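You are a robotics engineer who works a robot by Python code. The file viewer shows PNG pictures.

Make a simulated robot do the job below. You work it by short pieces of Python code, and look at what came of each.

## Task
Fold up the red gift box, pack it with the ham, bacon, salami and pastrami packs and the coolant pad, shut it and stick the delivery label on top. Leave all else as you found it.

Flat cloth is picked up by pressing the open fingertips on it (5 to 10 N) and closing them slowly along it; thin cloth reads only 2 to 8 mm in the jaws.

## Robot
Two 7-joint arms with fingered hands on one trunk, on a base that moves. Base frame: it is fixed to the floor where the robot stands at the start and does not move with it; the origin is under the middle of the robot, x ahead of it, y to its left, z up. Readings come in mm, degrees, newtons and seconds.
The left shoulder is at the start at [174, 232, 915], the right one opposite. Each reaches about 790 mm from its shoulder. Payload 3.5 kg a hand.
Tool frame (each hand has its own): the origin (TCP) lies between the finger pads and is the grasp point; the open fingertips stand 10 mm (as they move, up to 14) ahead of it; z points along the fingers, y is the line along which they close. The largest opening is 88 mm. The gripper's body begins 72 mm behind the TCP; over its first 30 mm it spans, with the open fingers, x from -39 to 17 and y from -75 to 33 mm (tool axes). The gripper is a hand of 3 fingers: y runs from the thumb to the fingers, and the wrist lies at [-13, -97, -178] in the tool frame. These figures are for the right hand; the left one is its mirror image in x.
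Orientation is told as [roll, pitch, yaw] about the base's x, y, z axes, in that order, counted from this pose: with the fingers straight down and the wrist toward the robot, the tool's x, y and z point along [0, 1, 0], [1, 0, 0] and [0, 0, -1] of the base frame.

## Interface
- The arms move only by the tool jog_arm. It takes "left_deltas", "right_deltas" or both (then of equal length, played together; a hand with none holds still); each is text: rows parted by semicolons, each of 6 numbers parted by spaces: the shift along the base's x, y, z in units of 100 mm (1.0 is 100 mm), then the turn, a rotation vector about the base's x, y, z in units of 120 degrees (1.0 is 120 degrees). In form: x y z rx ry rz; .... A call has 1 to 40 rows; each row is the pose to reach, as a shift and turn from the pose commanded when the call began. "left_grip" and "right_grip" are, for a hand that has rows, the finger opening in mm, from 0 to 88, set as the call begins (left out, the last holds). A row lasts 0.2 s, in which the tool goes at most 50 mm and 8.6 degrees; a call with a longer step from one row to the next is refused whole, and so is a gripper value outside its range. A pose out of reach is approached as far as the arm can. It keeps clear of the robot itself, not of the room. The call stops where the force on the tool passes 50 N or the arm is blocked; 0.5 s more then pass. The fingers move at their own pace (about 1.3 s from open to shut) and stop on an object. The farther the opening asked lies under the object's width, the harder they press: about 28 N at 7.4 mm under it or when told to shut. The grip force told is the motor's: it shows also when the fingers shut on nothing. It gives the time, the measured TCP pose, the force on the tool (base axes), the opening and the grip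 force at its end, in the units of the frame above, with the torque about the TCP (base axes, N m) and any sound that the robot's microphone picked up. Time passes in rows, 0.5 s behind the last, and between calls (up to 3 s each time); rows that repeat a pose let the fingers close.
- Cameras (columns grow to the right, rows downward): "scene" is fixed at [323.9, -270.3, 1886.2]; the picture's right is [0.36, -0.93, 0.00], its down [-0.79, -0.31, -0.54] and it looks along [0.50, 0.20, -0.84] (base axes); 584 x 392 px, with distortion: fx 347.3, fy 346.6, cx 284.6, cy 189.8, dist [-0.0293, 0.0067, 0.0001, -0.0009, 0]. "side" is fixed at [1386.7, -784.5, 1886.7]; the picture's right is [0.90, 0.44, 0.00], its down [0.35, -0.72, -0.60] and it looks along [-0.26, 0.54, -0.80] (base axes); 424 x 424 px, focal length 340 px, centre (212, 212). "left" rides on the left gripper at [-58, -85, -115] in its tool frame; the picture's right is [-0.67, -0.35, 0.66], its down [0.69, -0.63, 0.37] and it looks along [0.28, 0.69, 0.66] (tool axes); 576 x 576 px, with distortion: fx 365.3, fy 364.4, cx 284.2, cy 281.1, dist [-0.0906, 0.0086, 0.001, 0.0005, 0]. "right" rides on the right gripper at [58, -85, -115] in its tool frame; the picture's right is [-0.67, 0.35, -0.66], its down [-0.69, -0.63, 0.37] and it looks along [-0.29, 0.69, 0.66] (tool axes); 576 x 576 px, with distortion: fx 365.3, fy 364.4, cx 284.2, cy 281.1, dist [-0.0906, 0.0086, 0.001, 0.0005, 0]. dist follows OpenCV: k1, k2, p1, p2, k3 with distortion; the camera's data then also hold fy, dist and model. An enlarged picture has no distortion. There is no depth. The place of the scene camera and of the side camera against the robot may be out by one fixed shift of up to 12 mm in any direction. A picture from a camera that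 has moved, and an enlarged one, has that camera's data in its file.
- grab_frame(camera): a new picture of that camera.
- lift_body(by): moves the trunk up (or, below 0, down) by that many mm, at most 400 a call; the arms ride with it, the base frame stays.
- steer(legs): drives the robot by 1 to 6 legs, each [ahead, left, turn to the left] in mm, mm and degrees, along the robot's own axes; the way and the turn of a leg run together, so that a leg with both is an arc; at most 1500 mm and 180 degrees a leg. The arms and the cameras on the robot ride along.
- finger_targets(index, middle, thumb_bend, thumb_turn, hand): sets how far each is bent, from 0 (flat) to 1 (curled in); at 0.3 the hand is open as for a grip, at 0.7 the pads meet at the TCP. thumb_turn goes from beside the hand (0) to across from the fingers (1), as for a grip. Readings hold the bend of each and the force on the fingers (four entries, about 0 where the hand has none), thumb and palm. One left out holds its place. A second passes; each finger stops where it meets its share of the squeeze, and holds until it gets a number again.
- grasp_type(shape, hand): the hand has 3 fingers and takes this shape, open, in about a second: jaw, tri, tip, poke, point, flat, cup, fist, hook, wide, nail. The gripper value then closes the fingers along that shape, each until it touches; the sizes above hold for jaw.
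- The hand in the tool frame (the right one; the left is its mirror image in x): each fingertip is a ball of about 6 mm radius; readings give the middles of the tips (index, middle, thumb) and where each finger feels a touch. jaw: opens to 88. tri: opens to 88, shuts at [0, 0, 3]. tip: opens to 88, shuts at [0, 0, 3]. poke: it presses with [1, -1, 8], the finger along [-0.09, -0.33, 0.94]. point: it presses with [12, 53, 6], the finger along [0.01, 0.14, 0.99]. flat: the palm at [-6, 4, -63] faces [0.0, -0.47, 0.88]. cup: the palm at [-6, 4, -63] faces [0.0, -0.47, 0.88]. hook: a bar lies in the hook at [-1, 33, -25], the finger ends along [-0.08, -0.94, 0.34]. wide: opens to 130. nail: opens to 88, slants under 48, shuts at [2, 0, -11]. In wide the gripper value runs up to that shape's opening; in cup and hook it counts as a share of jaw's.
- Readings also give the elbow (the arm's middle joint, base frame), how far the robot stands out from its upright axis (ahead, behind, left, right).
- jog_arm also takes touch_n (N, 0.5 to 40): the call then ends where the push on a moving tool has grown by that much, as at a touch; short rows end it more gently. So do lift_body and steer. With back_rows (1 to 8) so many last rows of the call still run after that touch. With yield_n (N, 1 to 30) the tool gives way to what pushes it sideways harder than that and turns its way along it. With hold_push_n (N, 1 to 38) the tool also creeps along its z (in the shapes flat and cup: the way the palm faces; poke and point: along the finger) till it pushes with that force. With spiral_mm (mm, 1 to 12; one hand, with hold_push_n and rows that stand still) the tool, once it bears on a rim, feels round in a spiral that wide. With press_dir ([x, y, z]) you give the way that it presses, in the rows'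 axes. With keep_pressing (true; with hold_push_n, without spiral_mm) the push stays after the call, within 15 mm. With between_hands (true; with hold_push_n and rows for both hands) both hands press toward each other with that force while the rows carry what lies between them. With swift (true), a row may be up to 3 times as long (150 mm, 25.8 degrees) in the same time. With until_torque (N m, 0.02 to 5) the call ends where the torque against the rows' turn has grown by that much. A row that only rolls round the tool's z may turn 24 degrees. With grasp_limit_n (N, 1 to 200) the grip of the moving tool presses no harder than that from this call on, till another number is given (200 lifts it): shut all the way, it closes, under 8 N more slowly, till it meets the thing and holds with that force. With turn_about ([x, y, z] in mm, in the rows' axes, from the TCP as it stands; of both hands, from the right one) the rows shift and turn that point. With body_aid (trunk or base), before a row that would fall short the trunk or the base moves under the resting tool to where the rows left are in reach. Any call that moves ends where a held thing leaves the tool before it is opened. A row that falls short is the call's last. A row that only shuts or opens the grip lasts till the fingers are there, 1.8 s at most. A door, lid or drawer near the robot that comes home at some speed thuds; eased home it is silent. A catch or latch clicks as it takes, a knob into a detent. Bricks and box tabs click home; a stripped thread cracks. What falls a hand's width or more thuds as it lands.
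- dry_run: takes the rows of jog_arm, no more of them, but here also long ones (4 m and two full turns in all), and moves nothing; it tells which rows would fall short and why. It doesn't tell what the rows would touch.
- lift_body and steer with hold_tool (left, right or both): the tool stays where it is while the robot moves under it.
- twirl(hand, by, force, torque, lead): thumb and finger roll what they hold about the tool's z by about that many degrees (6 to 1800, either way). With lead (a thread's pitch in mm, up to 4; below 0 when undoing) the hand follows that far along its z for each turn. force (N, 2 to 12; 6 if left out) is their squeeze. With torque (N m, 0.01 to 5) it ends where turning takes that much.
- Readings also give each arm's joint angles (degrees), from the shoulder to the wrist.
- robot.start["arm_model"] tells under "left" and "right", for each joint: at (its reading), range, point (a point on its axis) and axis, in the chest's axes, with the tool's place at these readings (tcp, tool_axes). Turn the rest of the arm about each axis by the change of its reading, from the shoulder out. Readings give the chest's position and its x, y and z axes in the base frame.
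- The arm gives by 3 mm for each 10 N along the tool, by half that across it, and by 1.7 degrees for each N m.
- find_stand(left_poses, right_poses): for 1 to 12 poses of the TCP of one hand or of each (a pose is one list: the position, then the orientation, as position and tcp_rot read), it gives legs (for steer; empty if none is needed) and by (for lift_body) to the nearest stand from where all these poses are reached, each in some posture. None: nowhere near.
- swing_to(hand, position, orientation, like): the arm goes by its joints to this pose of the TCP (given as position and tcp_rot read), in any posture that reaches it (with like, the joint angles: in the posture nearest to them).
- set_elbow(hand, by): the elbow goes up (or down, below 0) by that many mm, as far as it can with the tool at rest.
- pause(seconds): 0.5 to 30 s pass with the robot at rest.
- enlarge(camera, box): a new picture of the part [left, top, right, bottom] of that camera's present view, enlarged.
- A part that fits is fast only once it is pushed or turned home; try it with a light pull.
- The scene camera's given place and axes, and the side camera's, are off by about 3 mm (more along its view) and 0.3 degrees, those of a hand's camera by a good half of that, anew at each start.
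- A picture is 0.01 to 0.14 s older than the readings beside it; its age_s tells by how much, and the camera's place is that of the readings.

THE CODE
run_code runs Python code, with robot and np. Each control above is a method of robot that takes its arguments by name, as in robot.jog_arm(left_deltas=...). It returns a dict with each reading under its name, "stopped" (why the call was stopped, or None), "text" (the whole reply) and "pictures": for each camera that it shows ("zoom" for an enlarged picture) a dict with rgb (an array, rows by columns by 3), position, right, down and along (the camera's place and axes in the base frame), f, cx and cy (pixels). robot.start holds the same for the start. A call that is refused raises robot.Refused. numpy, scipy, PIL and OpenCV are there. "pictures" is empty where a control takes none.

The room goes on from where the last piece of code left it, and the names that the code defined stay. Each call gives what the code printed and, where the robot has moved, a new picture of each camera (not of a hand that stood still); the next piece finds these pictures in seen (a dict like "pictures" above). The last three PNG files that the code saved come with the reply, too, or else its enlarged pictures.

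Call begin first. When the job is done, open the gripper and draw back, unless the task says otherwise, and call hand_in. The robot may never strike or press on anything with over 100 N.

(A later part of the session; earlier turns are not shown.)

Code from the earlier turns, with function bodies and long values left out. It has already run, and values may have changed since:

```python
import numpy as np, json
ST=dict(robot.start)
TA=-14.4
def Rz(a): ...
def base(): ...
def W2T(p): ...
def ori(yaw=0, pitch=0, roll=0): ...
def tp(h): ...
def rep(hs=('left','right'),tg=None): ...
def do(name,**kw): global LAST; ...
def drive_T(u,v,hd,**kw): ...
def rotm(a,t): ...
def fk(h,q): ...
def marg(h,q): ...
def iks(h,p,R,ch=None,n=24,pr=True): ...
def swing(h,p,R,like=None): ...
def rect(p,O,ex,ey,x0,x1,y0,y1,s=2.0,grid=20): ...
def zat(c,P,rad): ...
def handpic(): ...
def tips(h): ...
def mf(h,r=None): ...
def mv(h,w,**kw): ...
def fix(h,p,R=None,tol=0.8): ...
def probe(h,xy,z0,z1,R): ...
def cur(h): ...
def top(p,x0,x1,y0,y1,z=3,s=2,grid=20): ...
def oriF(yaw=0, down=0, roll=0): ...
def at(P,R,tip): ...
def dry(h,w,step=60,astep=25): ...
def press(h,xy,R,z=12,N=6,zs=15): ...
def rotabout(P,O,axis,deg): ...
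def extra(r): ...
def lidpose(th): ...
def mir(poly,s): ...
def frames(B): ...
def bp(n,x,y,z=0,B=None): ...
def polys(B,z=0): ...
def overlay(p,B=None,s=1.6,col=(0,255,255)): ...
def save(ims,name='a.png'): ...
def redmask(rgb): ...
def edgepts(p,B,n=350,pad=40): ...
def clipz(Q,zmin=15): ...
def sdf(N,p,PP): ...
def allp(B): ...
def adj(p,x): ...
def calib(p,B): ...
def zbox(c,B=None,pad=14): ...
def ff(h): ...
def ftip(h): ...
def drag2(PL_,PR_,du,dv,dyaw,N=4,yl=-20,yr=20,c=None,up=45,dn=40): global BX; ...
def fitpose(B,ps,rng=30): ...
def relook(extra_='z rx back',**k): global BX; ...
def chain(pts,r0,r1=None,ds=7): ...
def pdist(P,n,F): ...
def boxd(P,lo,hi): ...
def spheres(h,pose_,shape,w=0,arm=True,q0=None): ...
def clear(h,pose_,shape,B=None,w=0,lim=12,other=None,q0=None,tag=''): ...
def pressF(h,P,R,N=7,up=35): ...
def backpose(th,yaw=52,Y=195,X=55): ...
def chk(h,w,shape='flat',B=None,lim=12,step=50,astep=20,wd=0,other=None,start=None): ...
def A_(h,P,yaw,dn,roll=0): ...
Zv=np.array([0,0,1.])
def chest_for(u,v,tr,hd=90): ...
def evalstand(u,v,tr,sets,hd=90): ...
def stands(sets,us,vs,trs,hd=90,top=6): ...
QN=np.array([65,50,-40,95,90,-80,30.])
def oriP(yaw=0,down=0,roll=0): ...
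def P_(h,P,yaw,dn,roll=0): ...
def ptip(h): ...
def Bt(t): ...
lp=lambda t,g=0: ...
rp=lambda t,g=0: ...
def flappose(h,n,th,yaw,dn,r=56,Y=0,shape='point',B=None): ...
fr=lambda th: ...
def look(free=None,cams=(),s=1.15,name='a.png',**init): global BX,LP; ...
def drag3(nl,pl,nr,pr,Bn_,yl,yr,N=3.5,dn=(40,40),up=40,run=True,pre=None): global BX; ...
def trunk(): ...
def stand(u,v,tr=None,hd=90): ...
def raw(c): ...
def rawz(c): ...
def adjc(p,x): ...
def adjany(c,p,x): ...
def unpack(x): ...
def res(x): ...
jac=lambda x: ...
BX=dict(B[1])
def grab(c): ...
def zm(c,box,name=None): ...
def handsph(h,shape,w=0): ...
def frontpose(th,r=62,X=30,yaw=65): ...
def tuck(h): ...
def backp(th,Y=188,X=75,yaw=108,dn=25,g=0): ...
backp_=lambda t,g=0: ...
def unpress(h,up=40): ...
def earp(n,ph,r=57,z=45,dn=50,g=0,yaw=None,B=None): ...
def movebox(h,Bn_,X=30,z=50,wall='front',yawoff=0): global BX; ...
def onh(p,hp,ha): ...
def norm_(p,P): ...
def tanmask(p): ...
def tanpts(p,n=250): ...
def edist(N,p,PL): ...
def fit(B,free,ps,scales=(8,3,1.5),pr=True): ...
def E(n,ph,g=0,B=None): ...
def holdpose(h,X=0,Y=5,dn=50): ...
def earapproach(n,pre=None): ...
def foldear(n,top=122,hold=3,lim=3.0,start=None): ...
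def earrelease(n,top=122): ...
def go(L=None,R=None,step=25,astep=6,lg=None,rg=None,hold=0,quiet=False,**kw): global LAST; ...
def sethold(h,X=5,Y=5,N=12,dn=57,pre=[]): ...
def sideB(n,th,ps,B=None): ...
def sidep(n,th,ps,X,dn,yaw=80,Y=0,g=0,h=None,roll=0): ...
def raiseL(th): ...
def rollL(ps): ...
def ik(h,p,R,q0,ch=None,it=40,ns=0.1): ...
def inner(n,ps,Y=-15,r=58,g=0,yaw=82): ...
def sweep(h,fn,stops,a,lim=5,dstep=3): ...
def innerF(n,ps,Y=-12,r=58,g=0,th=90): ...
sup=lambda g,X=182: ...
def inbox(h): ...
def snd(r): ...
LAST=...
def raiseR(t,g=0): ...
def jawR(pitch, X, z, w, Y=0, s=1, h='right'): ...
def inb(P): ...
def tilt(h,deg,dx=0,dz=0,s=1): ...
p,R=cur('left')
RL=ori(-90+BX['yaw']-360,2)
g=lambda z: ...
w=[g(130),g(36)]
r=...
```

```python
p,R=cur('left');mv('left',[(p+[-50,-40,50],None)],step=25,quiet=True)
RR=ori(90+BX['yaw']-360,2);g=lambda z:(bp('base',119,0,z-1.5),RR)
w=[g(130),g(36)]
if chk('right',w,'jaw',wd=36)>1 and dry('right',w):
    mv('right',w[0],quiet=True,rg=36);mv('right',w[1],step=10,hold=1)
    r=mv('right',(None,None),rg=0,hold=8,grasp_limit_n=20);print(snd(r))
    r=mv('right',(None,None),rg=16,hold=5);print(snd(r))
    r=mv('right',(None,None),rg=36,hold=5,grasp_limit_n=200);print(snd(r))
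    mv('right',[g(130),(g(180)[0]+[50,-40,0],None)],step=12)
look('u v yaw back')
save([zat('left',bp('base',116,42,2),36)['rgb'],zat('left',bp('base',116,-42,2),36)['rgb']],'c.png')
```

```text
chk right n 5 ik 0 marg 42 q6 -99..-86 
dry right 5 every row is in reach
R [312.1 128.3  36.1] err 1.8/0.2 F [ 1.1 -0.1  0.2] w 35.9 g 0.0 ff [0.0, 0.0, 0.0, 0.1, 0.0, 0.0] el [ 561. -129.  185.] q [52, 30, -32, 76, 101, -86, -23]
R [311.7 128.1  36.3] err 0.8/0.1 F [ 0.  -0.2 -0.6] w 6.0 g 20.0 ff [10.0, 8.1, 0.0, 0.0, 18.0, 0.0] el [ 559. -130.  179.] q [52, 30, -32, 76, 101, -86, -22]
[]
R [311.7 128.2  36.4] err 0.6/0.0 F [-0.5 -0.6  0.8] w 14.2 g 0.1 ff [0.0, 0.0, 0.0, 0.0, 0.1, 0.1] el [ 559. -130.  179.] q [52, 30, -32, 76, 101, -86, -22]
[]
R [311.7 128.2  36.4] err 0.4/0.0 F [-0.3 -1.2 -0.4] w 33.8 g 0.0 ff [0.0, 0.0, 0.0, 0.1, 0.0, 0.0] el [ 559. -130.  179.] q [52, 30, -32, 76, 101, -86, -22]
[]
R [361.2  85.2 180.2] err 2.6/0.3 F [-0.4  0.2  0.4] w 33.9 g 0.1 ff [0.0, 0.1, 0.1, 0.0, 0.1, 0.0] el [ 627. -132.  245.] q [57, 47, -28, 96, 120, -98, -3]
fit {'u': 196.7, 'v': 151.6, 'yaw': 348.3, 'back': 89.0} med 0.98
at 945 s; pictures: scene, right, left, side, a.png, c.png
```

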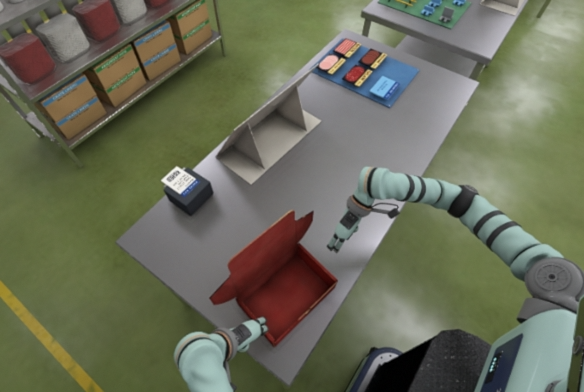

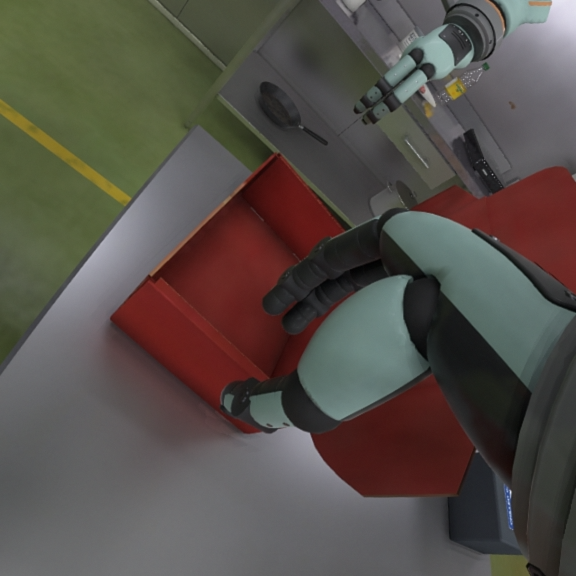

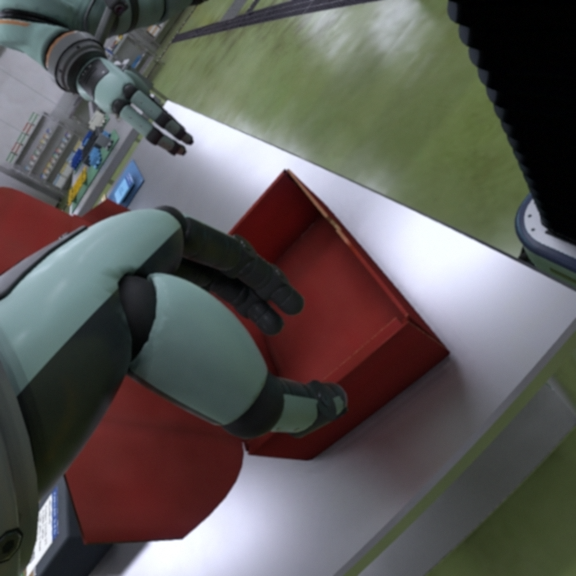

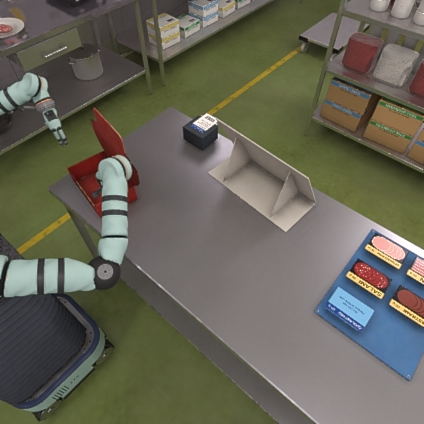

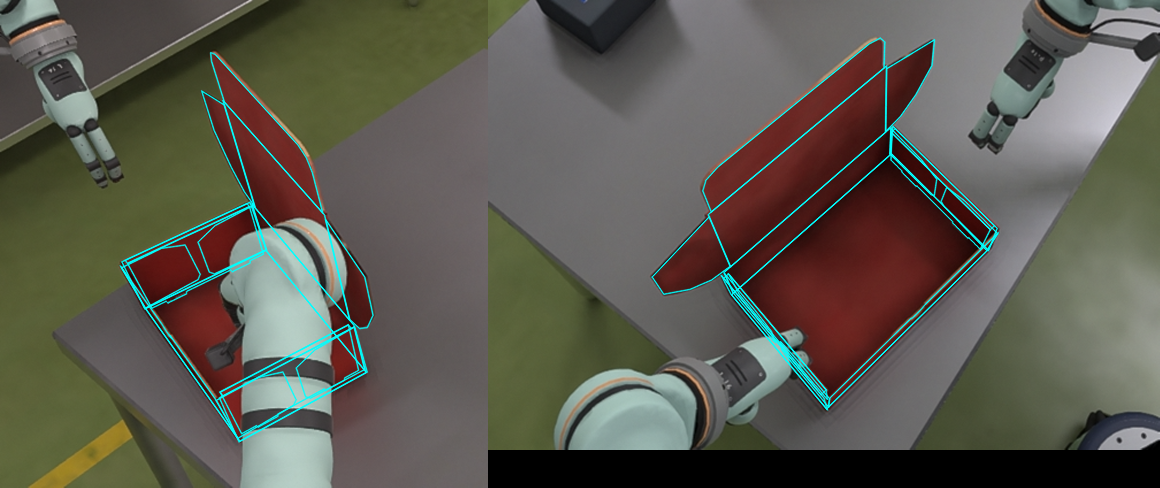

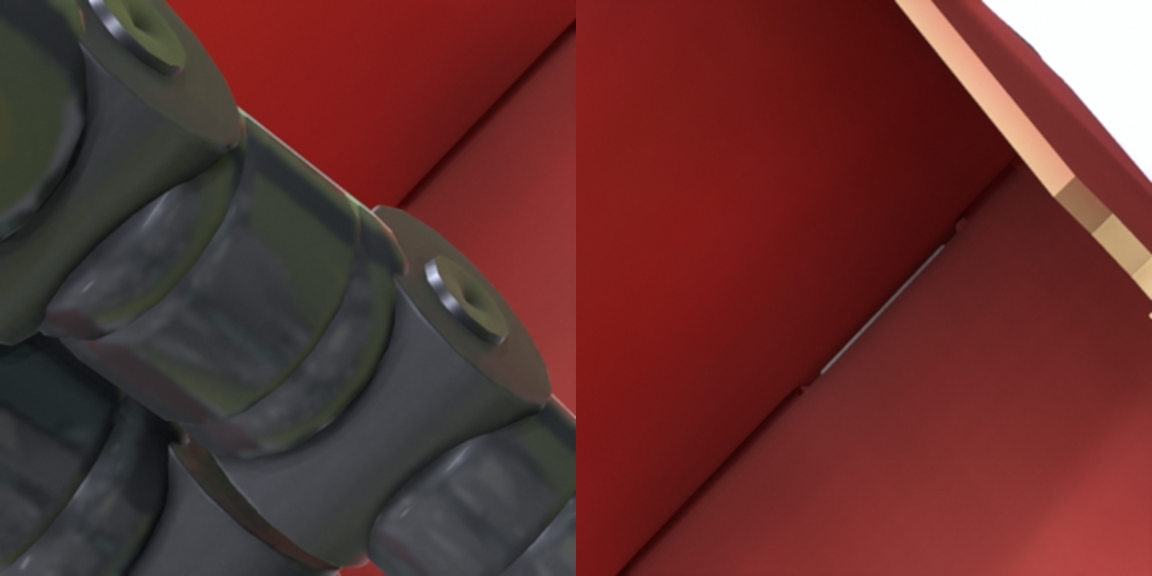

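```python
go(L=[(np.array([40,20,230.]),ori(-30,10))],R=[(np.array([420,20,230.]),ori(30,10))])
for n,xy in dict(ham=(1680,45),bacon=(1835,5),salami=(1650,-90),pastrami=(1795,-130),pad=(1615,-235)).items(): print(n,W2T([*xy,830]).round())
a=zm('side',[315,225,424,385]);b=zm('scene',[305,30,425,115])
save([a['rgb']],'a.png');save([b['rgb']],'b.png')
```

```text
L [ 40.4  18.7 228.9] err 1.7/0.3 F [0.4 0.  1.2] w 35.7 g 0.1 ff [0.1, 0.0, 0.0, 0.0, 0.0, 0.0] el [-283. -217.  337.] q [52, 78, -32, 136, 86, -75, 64]
R [421.   23.2 229.4] err 3.5/0.3 F [0.9 1.  0.6] w 33.9 g 0.0 ff [0.0, 0.0, 0.1, 0.1, 0.0, 0.0] el [ 723. -226.  281.] q [42, 70, -17, 133, 91, -86, 58]
ham [1183.  619.   10.]
bacon [1343.  619.   10.]
salami [1188.  480.   10.]
pastrami [1338.  478.   10.]
pad [1190.  331.   10.]
at 948 s; pictures: scene, right, left, side, a.png, b.png
```

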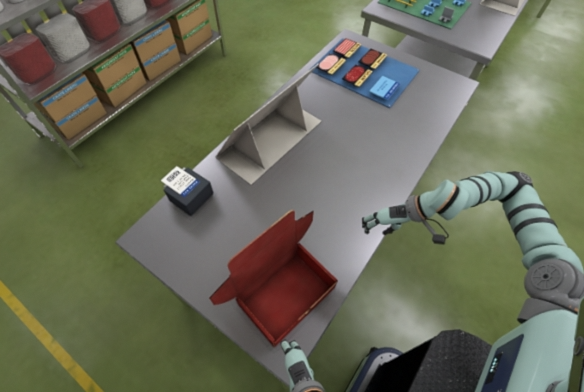

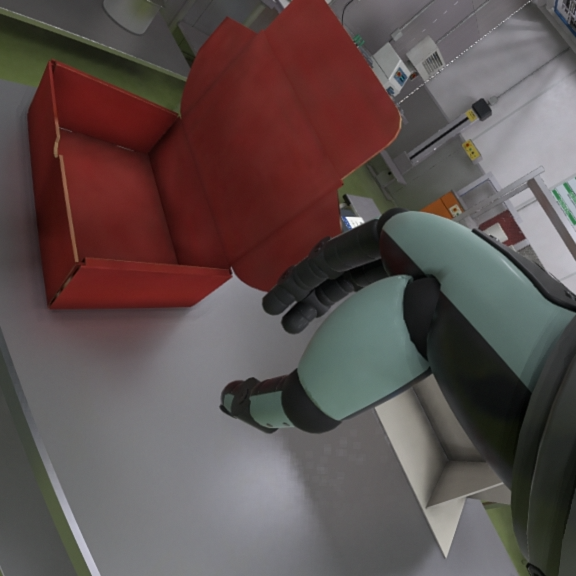

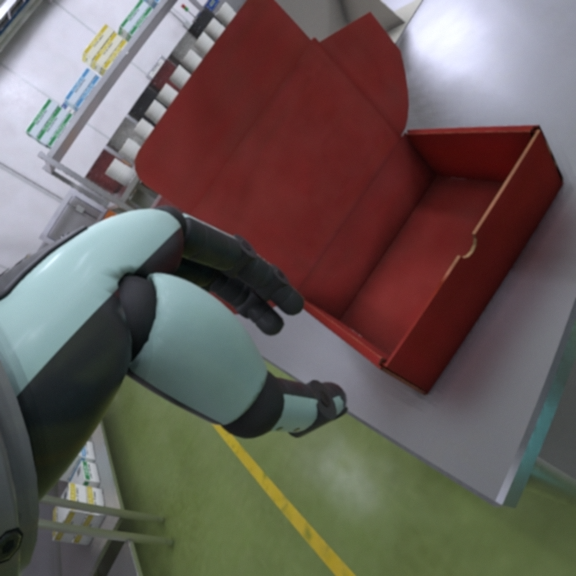

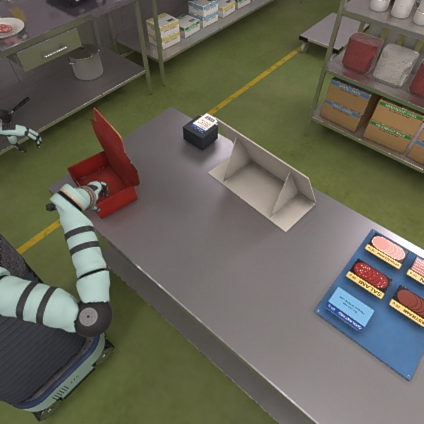

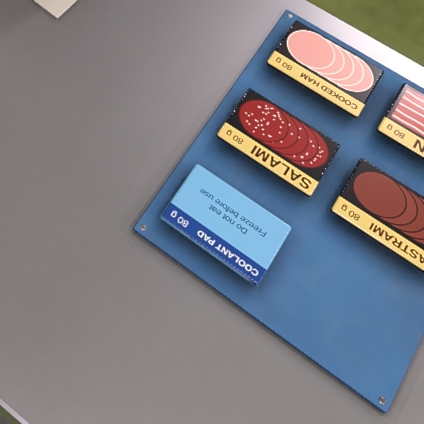

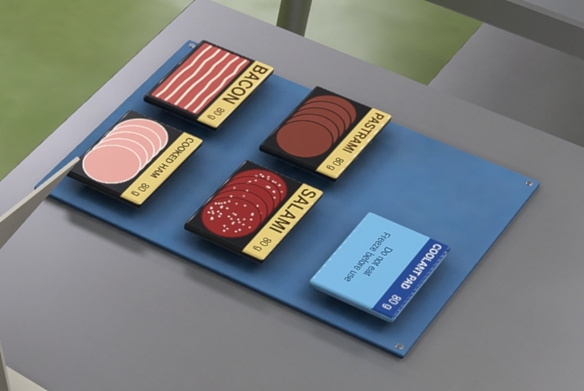

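```python
drive_T(220,-450,90);drive_T(1000,-450,90);rep()
```

```text
base T [ 218. -449.] 89.6
base T [ 997. -456.] 88.4
L [826.  -12.2 230.3]  F [-0.  -0.6  0.5] w 35.7 g 0.0 ff [0.1, 0.1, 0.0, 0.1, 0.0, 0.0] el [ 499. -242.  336.] q [52, 78, -32, 136, 86, -75, 64]
R [1207.4  -18.3  229.6]  F [ 0.5 -0.6 -0.3] w 33.9 g 0.0 ff [0.1, 0.0, 0.0, 0.0, 0.1, 0.0] el [1502. -273.  283.] q [42, 70, -17, 134, 91, -86, 58]
at 954 s; pictures: scene, right, left, side
```

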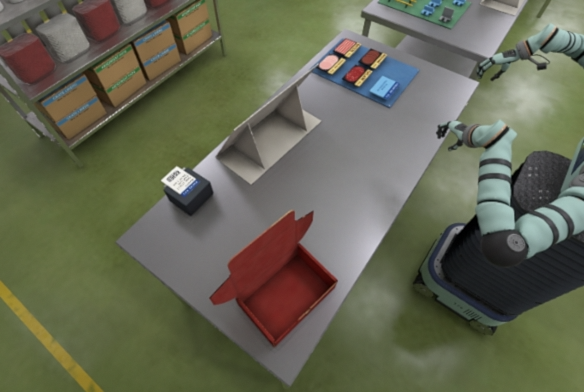

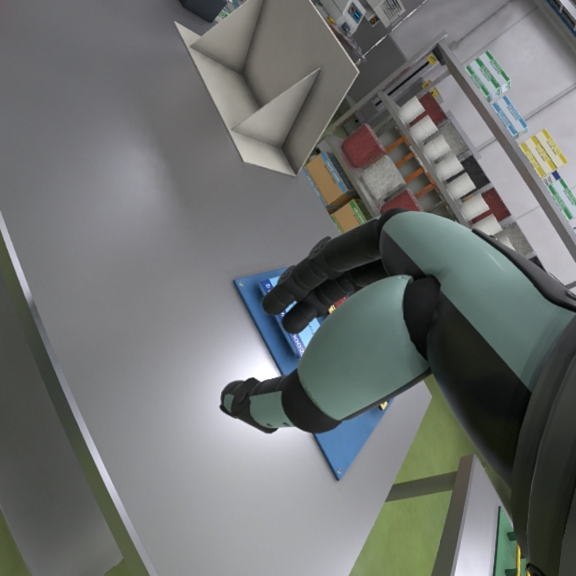

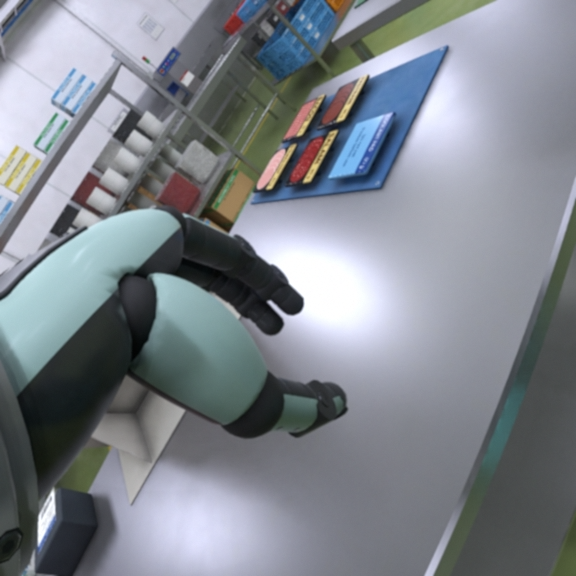

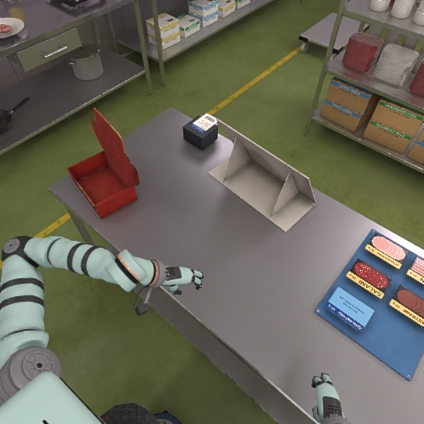

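```python
drive_T(1100,-400,90)
w=[(np.array([950,170,150.]),ori(-25,30)),(np.array([985,215,75.]),ori(-25,45))]
if chk('left',w,'jaw',wd=36)>10 and dry('left',w): mv('left',w)
PL1=grab('left');print(PL1['position'])
Z1=zat('left',[1190,331,15],90);Z2=zat('left',[1220,520,15],150)
save([Z1['rgb'],Z2['rgb']],'a.png')
```

```text
base T [1097. -399.] 90.3
chk left n 6 ik 0 marg 13 q6 -71..-23 
dry left 5 every row is in reach
L [986.4 215.4  73.5] err 2.1/0.3 F [-0.5  0.8  1.1] w 35.6 g 0.1 ff [0.0, 0.0, 0.0, 0.0, 0.0, 0.0] el [ 732. -193.  124.] q [32, 32, -32, 94, 6, -24, 47]
[980.19588067  65.69464423  93.39027621]
at 959 s; pictures: scene, right, left, side, a.png
```

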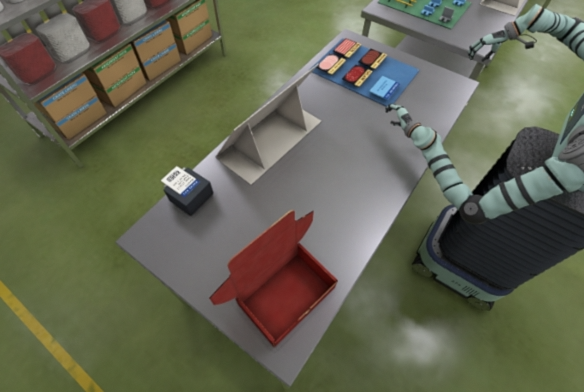

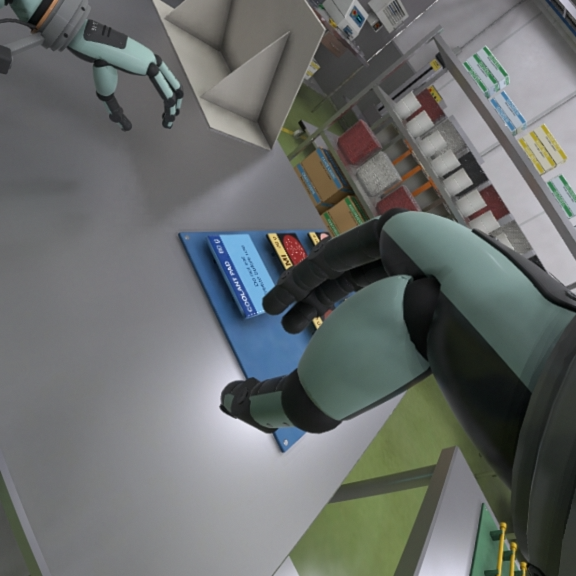

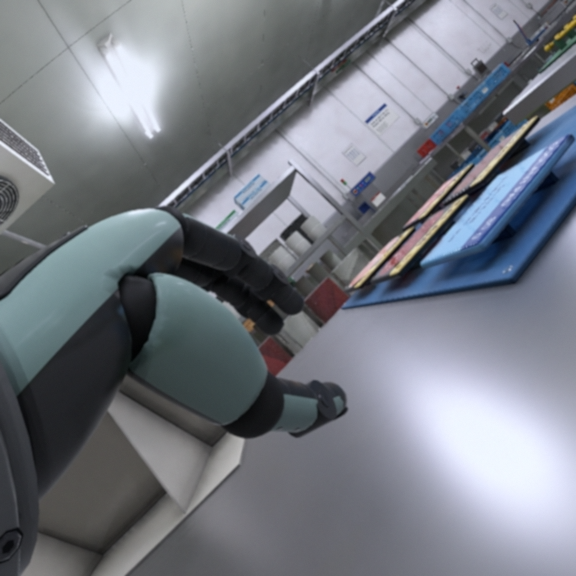

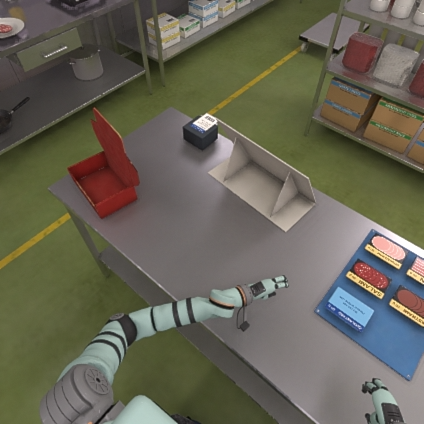

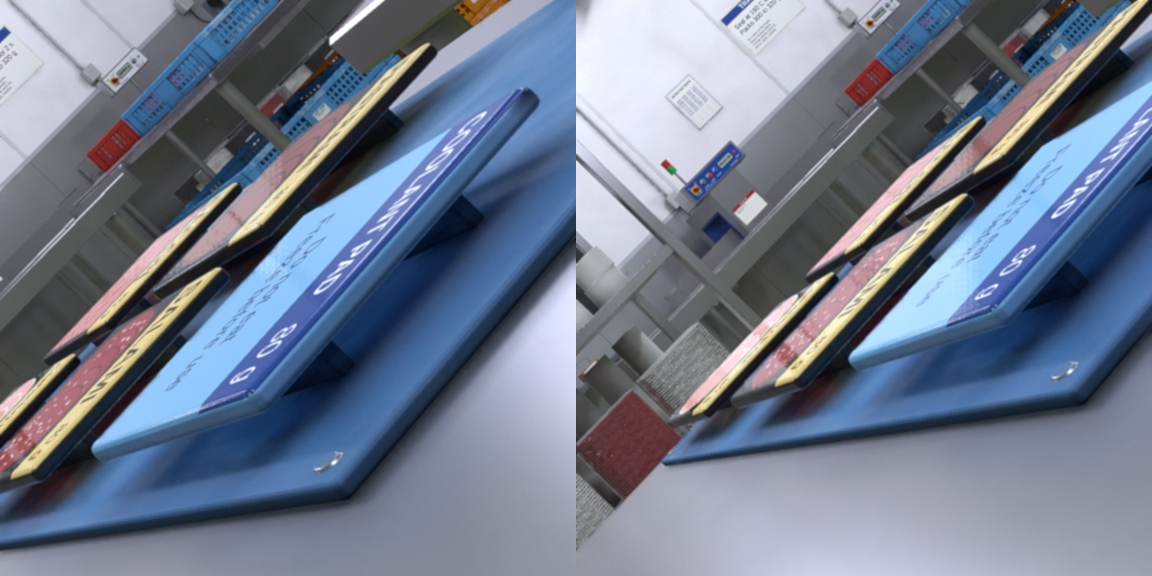

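```python
w=[(np.array([980,200,170.]),ori(-25,25)),(np.array([1060,290,230.]),ori(-20,-8))]
if chk('left',w,'jaw',wd=36)>10 and dry('left',w): mv('left',w)
PL2=grab('left');print(PL2['position'])
Z3=zat('left',[1250,480,20],230)
S1=zm('side',[315,225,424,385]);S2=zm('scene',[305,30,425,115])
save([top(Z3,1090,1430,260,690,z=25,s=1.6),top(S1,1090,1430,260,690,z=25,s=1.6)],'a.png')
save([top(S2,1090,1430,260,690,z=25,s=1.6),top(PL1,1090,1430,260,690,z=25,s=1.6)],'b.png')
```

```text
chk left n 5 ik 0 marg 20 q6 -84..-43 
dry left 5 every row is in reach
L [1061.   292.9  229.4] err 3.1/0.3 F [-0.2 -1.2  0.3] w 35.6 g 0.0 ff [0.0, 0.0, 0.1, 0.1, 0.1, 0.1] el [911. -37. 374.] q [97, 15, -45, 27, 86, -87, 34]
[1089.36916115  207.47056449  353.23711693]
at 962 s; pictures: scene, left, side, a.png, b.png
```

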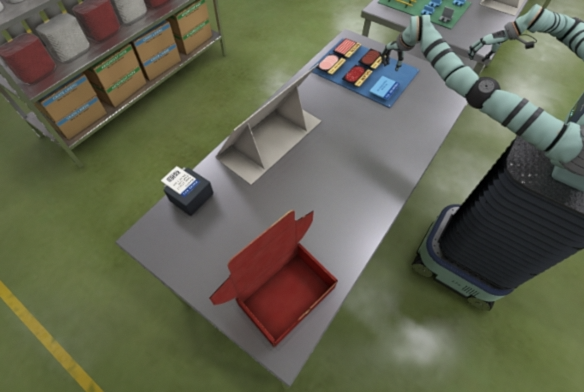

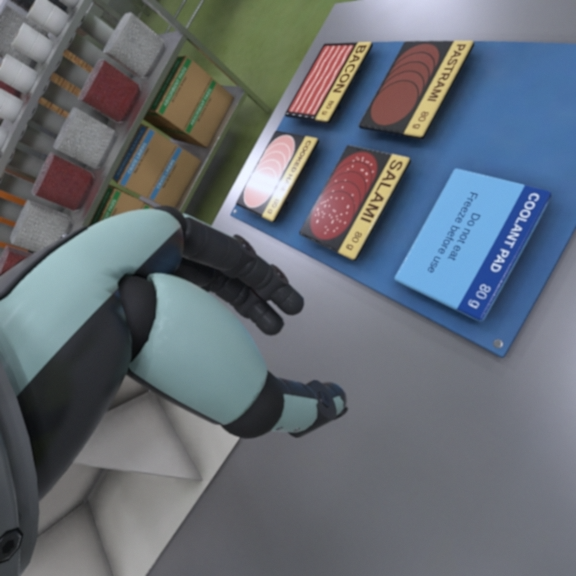

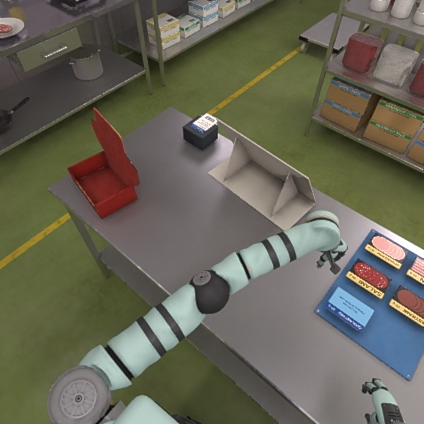

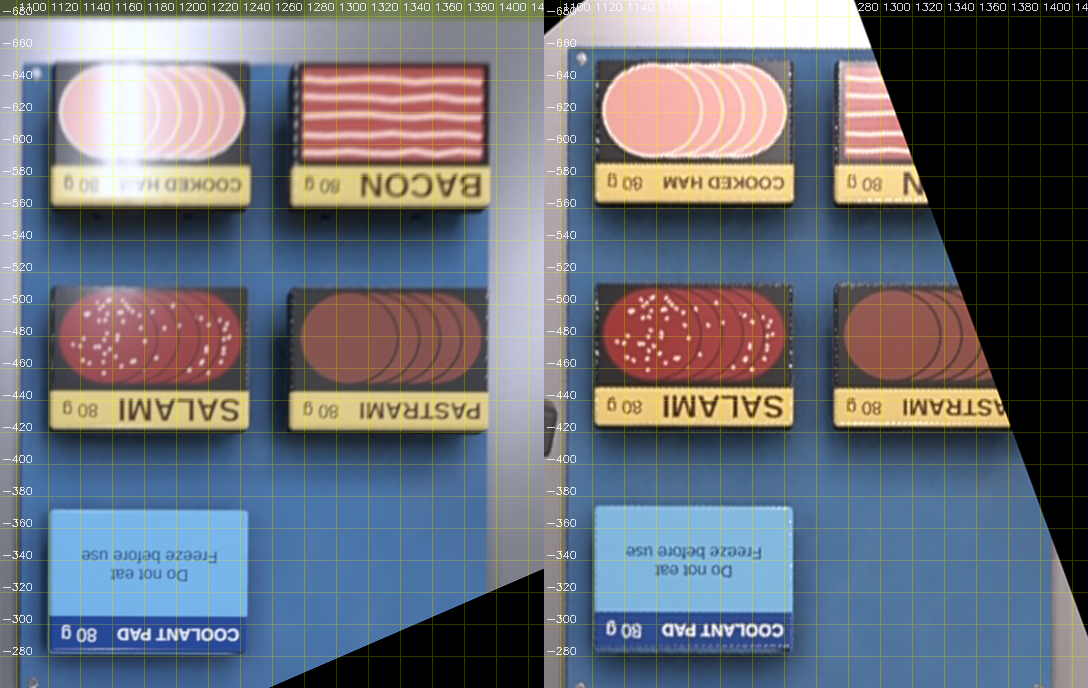

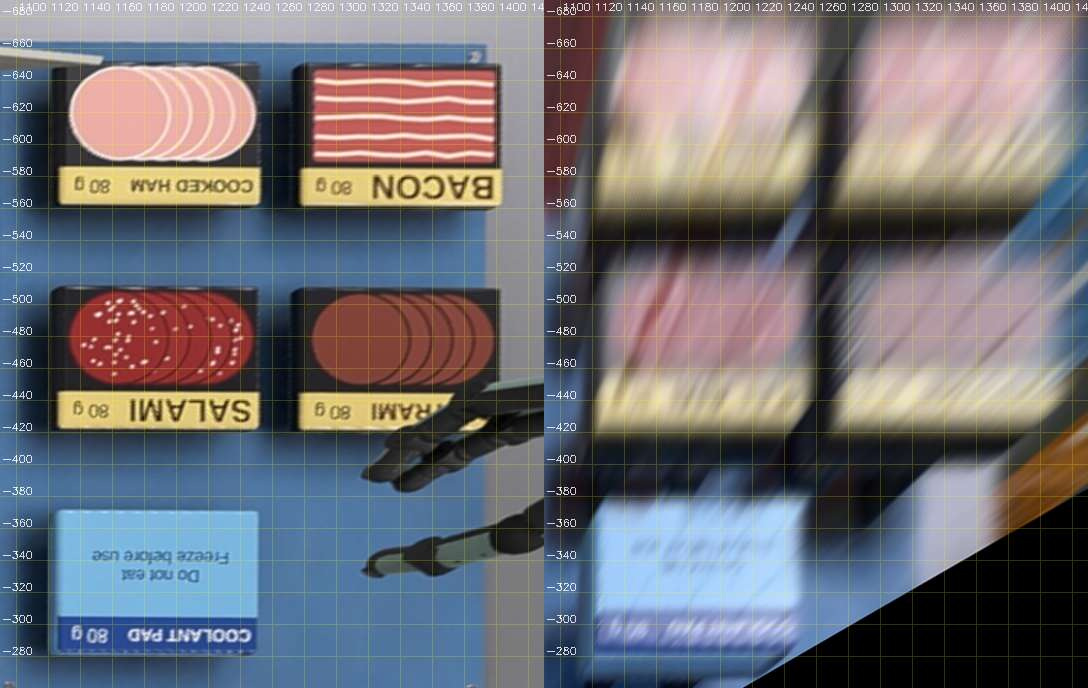

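```python
PK=dict(ham=(1184,606),bacon=(1334,606),salami=(1183.5,466),pastrami=(1333,466),pad=(1183,327))
for tr in (-100,0,100,200,300):
    ch=chest_for(1100,-300,tr,90);q,e,pts=ik('right',np.array([1300,300,20.]),ori(0),QN,ch);print(tr,'sh',pts[1].round(),'L',np.linalg.norm(pts[3]-pts[1]).round(),np.linalg.norm(pts[5]-pts[3]).round())
print([l for l in LAST['text'].split('\n') if 'stand' in l or 'reach' in l or 'extent' in l or 'out' in l])
for nm in ('ham','salami'):
  for tr in (-100,-50,0,60,120):
    best=[]
    for hd in (90,105,120):
        for u in range(900,1400,50):
            ch=chest_for(u,-300,tr,hd);q,e,pts=ik('right',np.array([*PK[nm],20.]),ori(0),QN,ch);best.append((round(e),-int(q[3]),u,hd))
    print(nm,tr,sorted(best)[:2])
```

```text
-100 sh [1334. -127.   90.] L 302.0 287.0
0 sh [1334. -127.   90.] L 302.0 287.0
100 sh [1336. -168.  182.] L 302.0 287.0
200 sh [1338. -218.  300.] L 302.0 287.0
300 sh [1339. -251.  406.] L 302.0 287.0
["left joints allow a turn about the tool's z of: [10.0, -30.0]", 'stands out: [751.0, 263.0, 303.0, 574.0]']
ham -100 [(0, -51, 1100, 120), (0, -50, 1050, 120)]
ham -50 [(0, -51, 1100, 120), (0, -50, 1050, 120)]
ham 0 [(0, -51, 1100, 120), (0, -50, 1050, 120)]
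ham 60 [(0, -45, 1050, 120), (0, -45, 1100, 120)]
ham 120 [(0, -25, 1050, 120), (0, -22, 1100, 120)]
salami -100 [(0, -99, 1100, 120), (0, -98, 1050, 120)]
salami -50 [(0, -99, 1100, 120), (0, -98, 1050, 120)]
salami 0 [(0, -99, 1100, 120), (0, -98, 1050, 120)]
salami 60 [(0, -98, 1100, 120), (0, -97, 1050, 120)]
salami 120 [(0, -91, 1050, 120), (0, -91, 1100, 120)]
at 962 s; pictures: none, as the robot has not moved
```

```python
def rel(x,y,z,yaw=0,pitch=0):
    b=base();c=W2T([b[0],b[1],0]);hd=b[2]-TA
    return (np.array([c[0],c[1],0])+Rz(hd)@[x,y,0]+Zv*z,ori(hd-90+yaw,pitch))
def carry(z=None,**k):
    z=z or trunk()-15
    wl=[rel(430,190,z,-20,0)];wr=[rel(430,-190,z,20,0)]
    if dry('left',wl) and dry('right',wr): go(L=wl,R=wr,**k)
carry(230)
do('lift_body',by=160.0);rep()
print([l for l in LAST['text'].split('\n') if 'stands' in l])
drive_T(1100,-470,90);drive_T(300,-470,90)
```

```text
dry left 6 every row is in reach
dry right 1 every row is in reach
L [903.1  30.  231.4] err 2.5/0.3 F [-0.4  0.4  0. ] w 35.6 g 0.0 ff [0.0, 0.0, 0.0, 0.0, 0.0, 0.0] el [ 608. -176.  338.] q [59, 75, -34, 134, 98, -96, 80]
R [1285.5   32.1  227.7] err 2.3/0.3 F [-0.3 -0.2  0.5] w 33.9 g 0.0 ff [0.1, 0.0, 0.0, 0.0, 0.1, 0.0] el [1583. -162.  319.] q [57, 70, -31, 134, 98, -101, 81]
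L [904.5  27.5 389.4]  F [ 0.1  0.1 -1. ] w 35.6 g 0.0 ff [0.1, 0.0, 0.1, 0.0, 0.0, 0.0] el [ 611. -203.  539.] q [66, 76, -52, 128, 93, -83, 74]
R [1283.8   32.9  389.6]  F [ 0.4 -0.6  0. ] w 33.9 g 0.1 ff [0.0, 0.0, 0.0, 0.0, 0.0, 0.0] el [1586. -195.  536.] q [66, 74, -51, 127, 94, -84, 75]
['stands out: [487.0, 263.0, 551.0, 546.0]']
base T [1103. -471.] 90.3
base T [ 303. -475.] 90.4
at 973 s; pictures: scene, right, left, side
```

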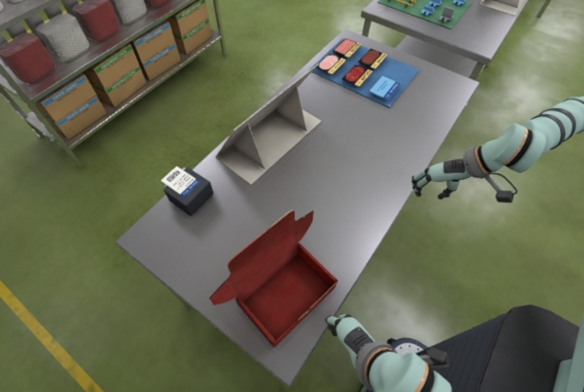

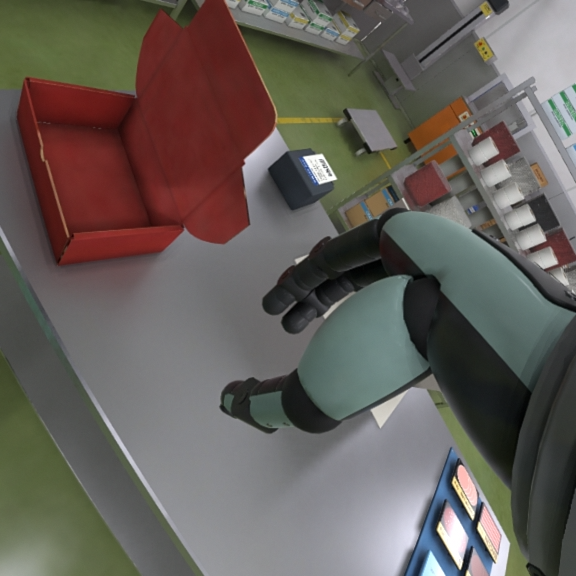

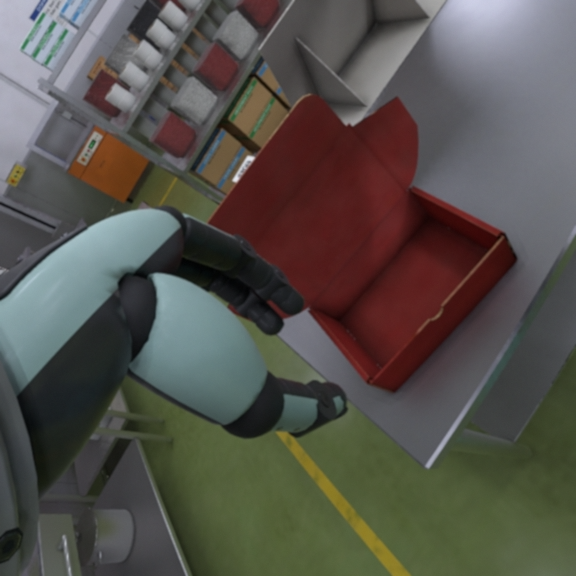

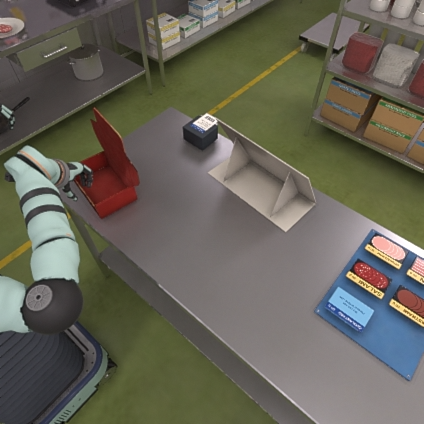

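```python
drive_T(-450,-470,90);drive_T(-450,400,90);drive_T(-450,1220,90)
drive_T(200,1220,0)
```

```text
base T [-443. -466.] 90.4
base T [-455.  404.] 90.5
base T [-449. 1222.] 90.5
base T [ 206. 1229.] -0.3
at 994 s; pictures: scene, right, left, side
```

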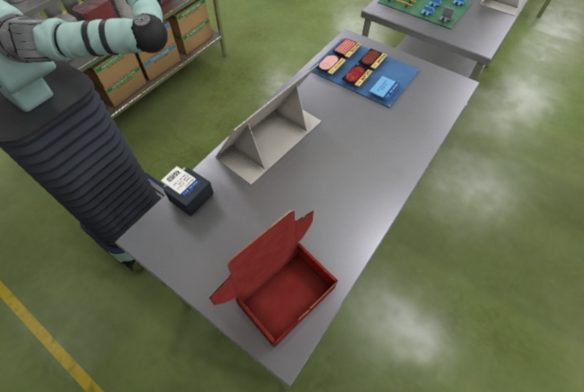

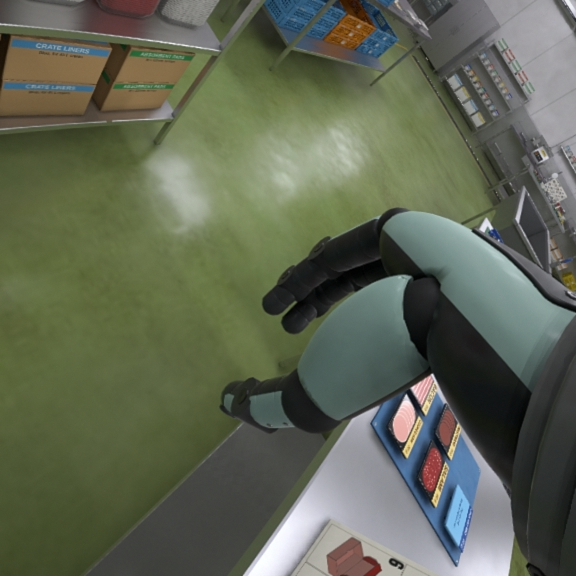

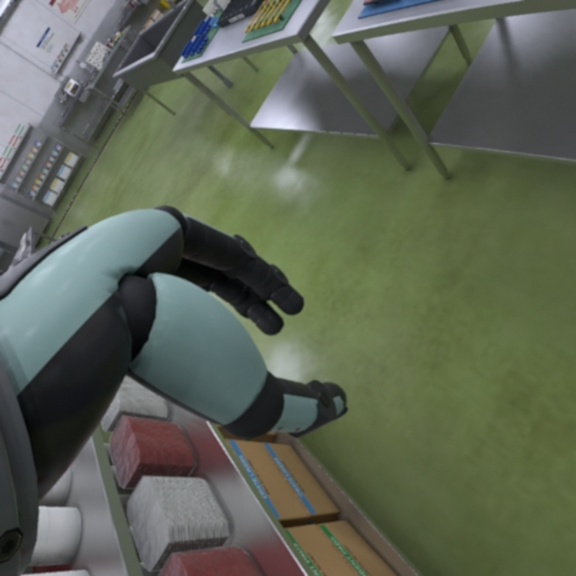

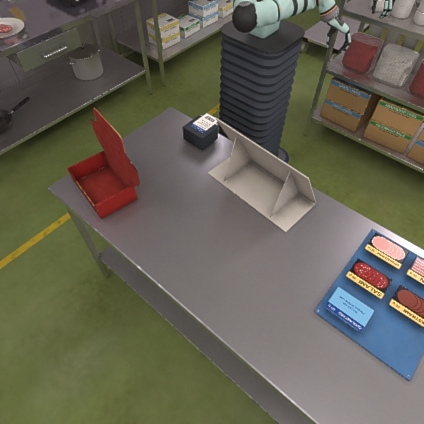

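```python
drive_T(206,1229,270);drive_T(1259,1200,270)
gp=lambda nm,z,yaw=180:(np.array([*PK[nm],z],float),ori(yaw))
sets=[('right',[gp('ham',z) for z in (150,20)]),('left',[gp('bacon',z) for z in (150,20)])]
stands(sets,[1259],[1050,1100,1150,1200],[100,150,200,250,300],hd=270,top=8)
```

```text
base T [ 208. 1224.] -88.4
base T [1266. 1216.] -88.8
((1259, 1200, 250), [(53, 82), (53, 82)])
((1259, 1200, 200), [(48, 90), (48, 90)])
((1259, 1200, 300), [(47, 72), (47, 72)])
((1259, 1150, 300), [(46, 81), (46, 81)])
((1259, 1200, 150), [(43, 97), (43, 97)])
((1259, 1150, 250), [(41, 89), (41, 89)])
((1259, 1150, 200), [(35, 97), (35, 97)])
((1259, 1200, 100), [(35, 99), (35, 99)])
at 1004 s; pictures: scene, right, left, side
```

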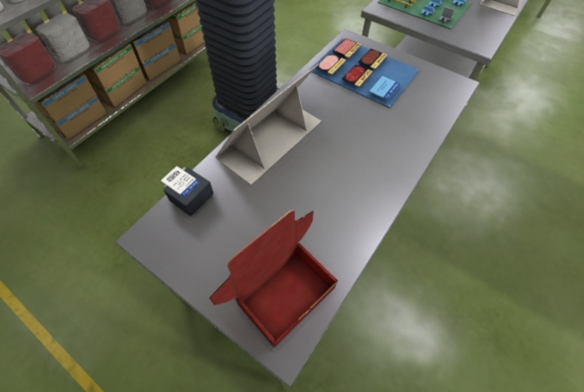

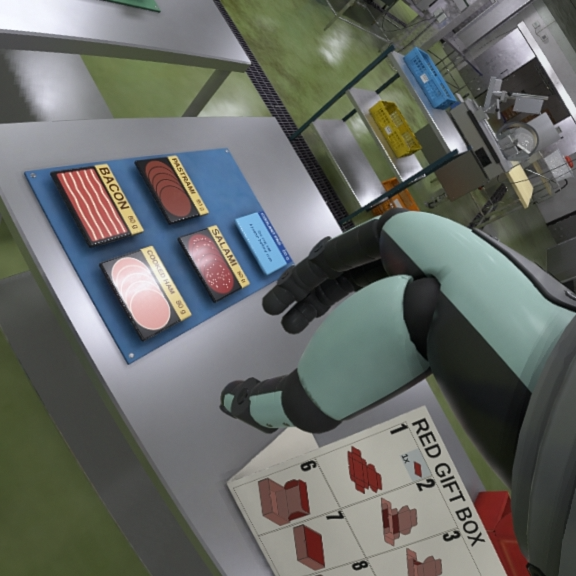

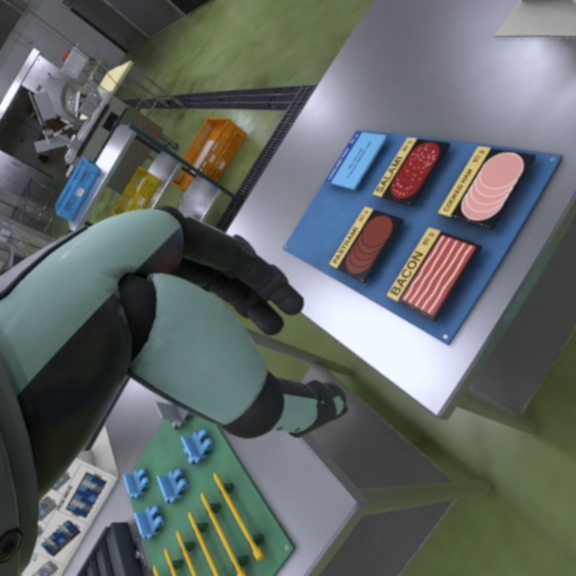

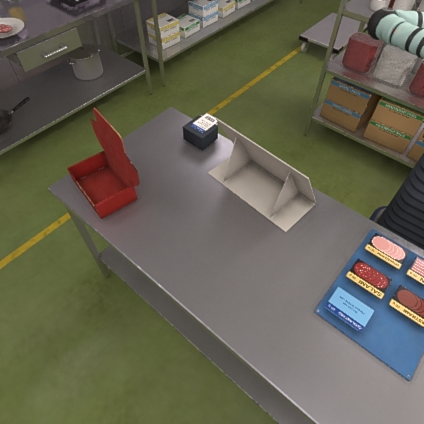

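```python
stand(1259,1190,250,hd=270)
for h in('left','right'): do('grasp_type',shape='wide',hand=h)
do('pause',seconds=1.5);print(ST['right_width'],ST['right_fingertips'])
for w_ in (110,90,84):
    go(L=[(None,None)],R=[(None,None)],lg=w_,rg=w_,hold=6,quiet=True);print(w_,ST['right_width'],ST['right_fingertips'],ST['left_fingertips'],ST['right_bend'])
go(L=[(None,None)],R=[(None,None)],lg=110,rg=110,hold=4)
A=zat('right',[1250,560,25],170);B=zat('left',[1250,560,25],170)
save([top(A,1090,1430,400,690,z=26,s=1.6),top(B,1090,1430,400,690,z=26,s=1.6)],'a.png')
```

```text
base T [1255. 1188.] -90.1
128.7 [[5.3, 69.7, -12.1], [-9.6, 70.8, -11.3], [0.4, -69.9, -12.1]]
110 110.0 [[4.2, 61.3, -5.1], [-8.6, 61.2, -2.9], [0.4, -60.4, -5.3]] [[-5.8, 60.5, -3.7], [9.3, 60.7, -2.8], [0.1, -61.3, -5.0]] [0.22, 0.23, 0.0, 1.0]
90 88.4 [[5.8, 49.7, 1.9], [-9.1, 50.9, 2.8], [-0.2, -51.3, 0.9]] [[-4.7, 46.1, 2.7], [8.7, 51.0, 2.9], [-0.1, -50.7, 1.2]] [0.3, 0.29, 0.29, 0.97]
84 86.0 [[4.7, 47.5, 3.8], [-8.8, 47.9, 4.3], [0.2, -48.0, 1.4]] [[-4.7, 48.0, 3.1], [9.1, 48.5, 3.9], [-0.6, -48.7, 2.4]] [0.32, 0.32, 0.33, 0.98]
L [1447.7  758.8  238.1] err 0.0/0.0 F [ 0.1  0.1 -0.1] w 110.9 g 0.1 ff [0.0, 0.1, 0.0, 0.0, 0.0, 0.0] el [1754.  974.  399.] q [73, 83, -52, 135, 95, -82, 79]
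R [1070.   760.6  236.9] err 0.0/0.0 F [ 1.  -0.4  0. ] w 110.2 g 0.0 ff [0.1, 0.0, 0.0, 0.1, 0.0, 0.0] el [764. 969. 396.] q [75, 82, -53, 134, 95, -82, 79]
at 1020 s; pictures: scene, right, left, side, a.png
```

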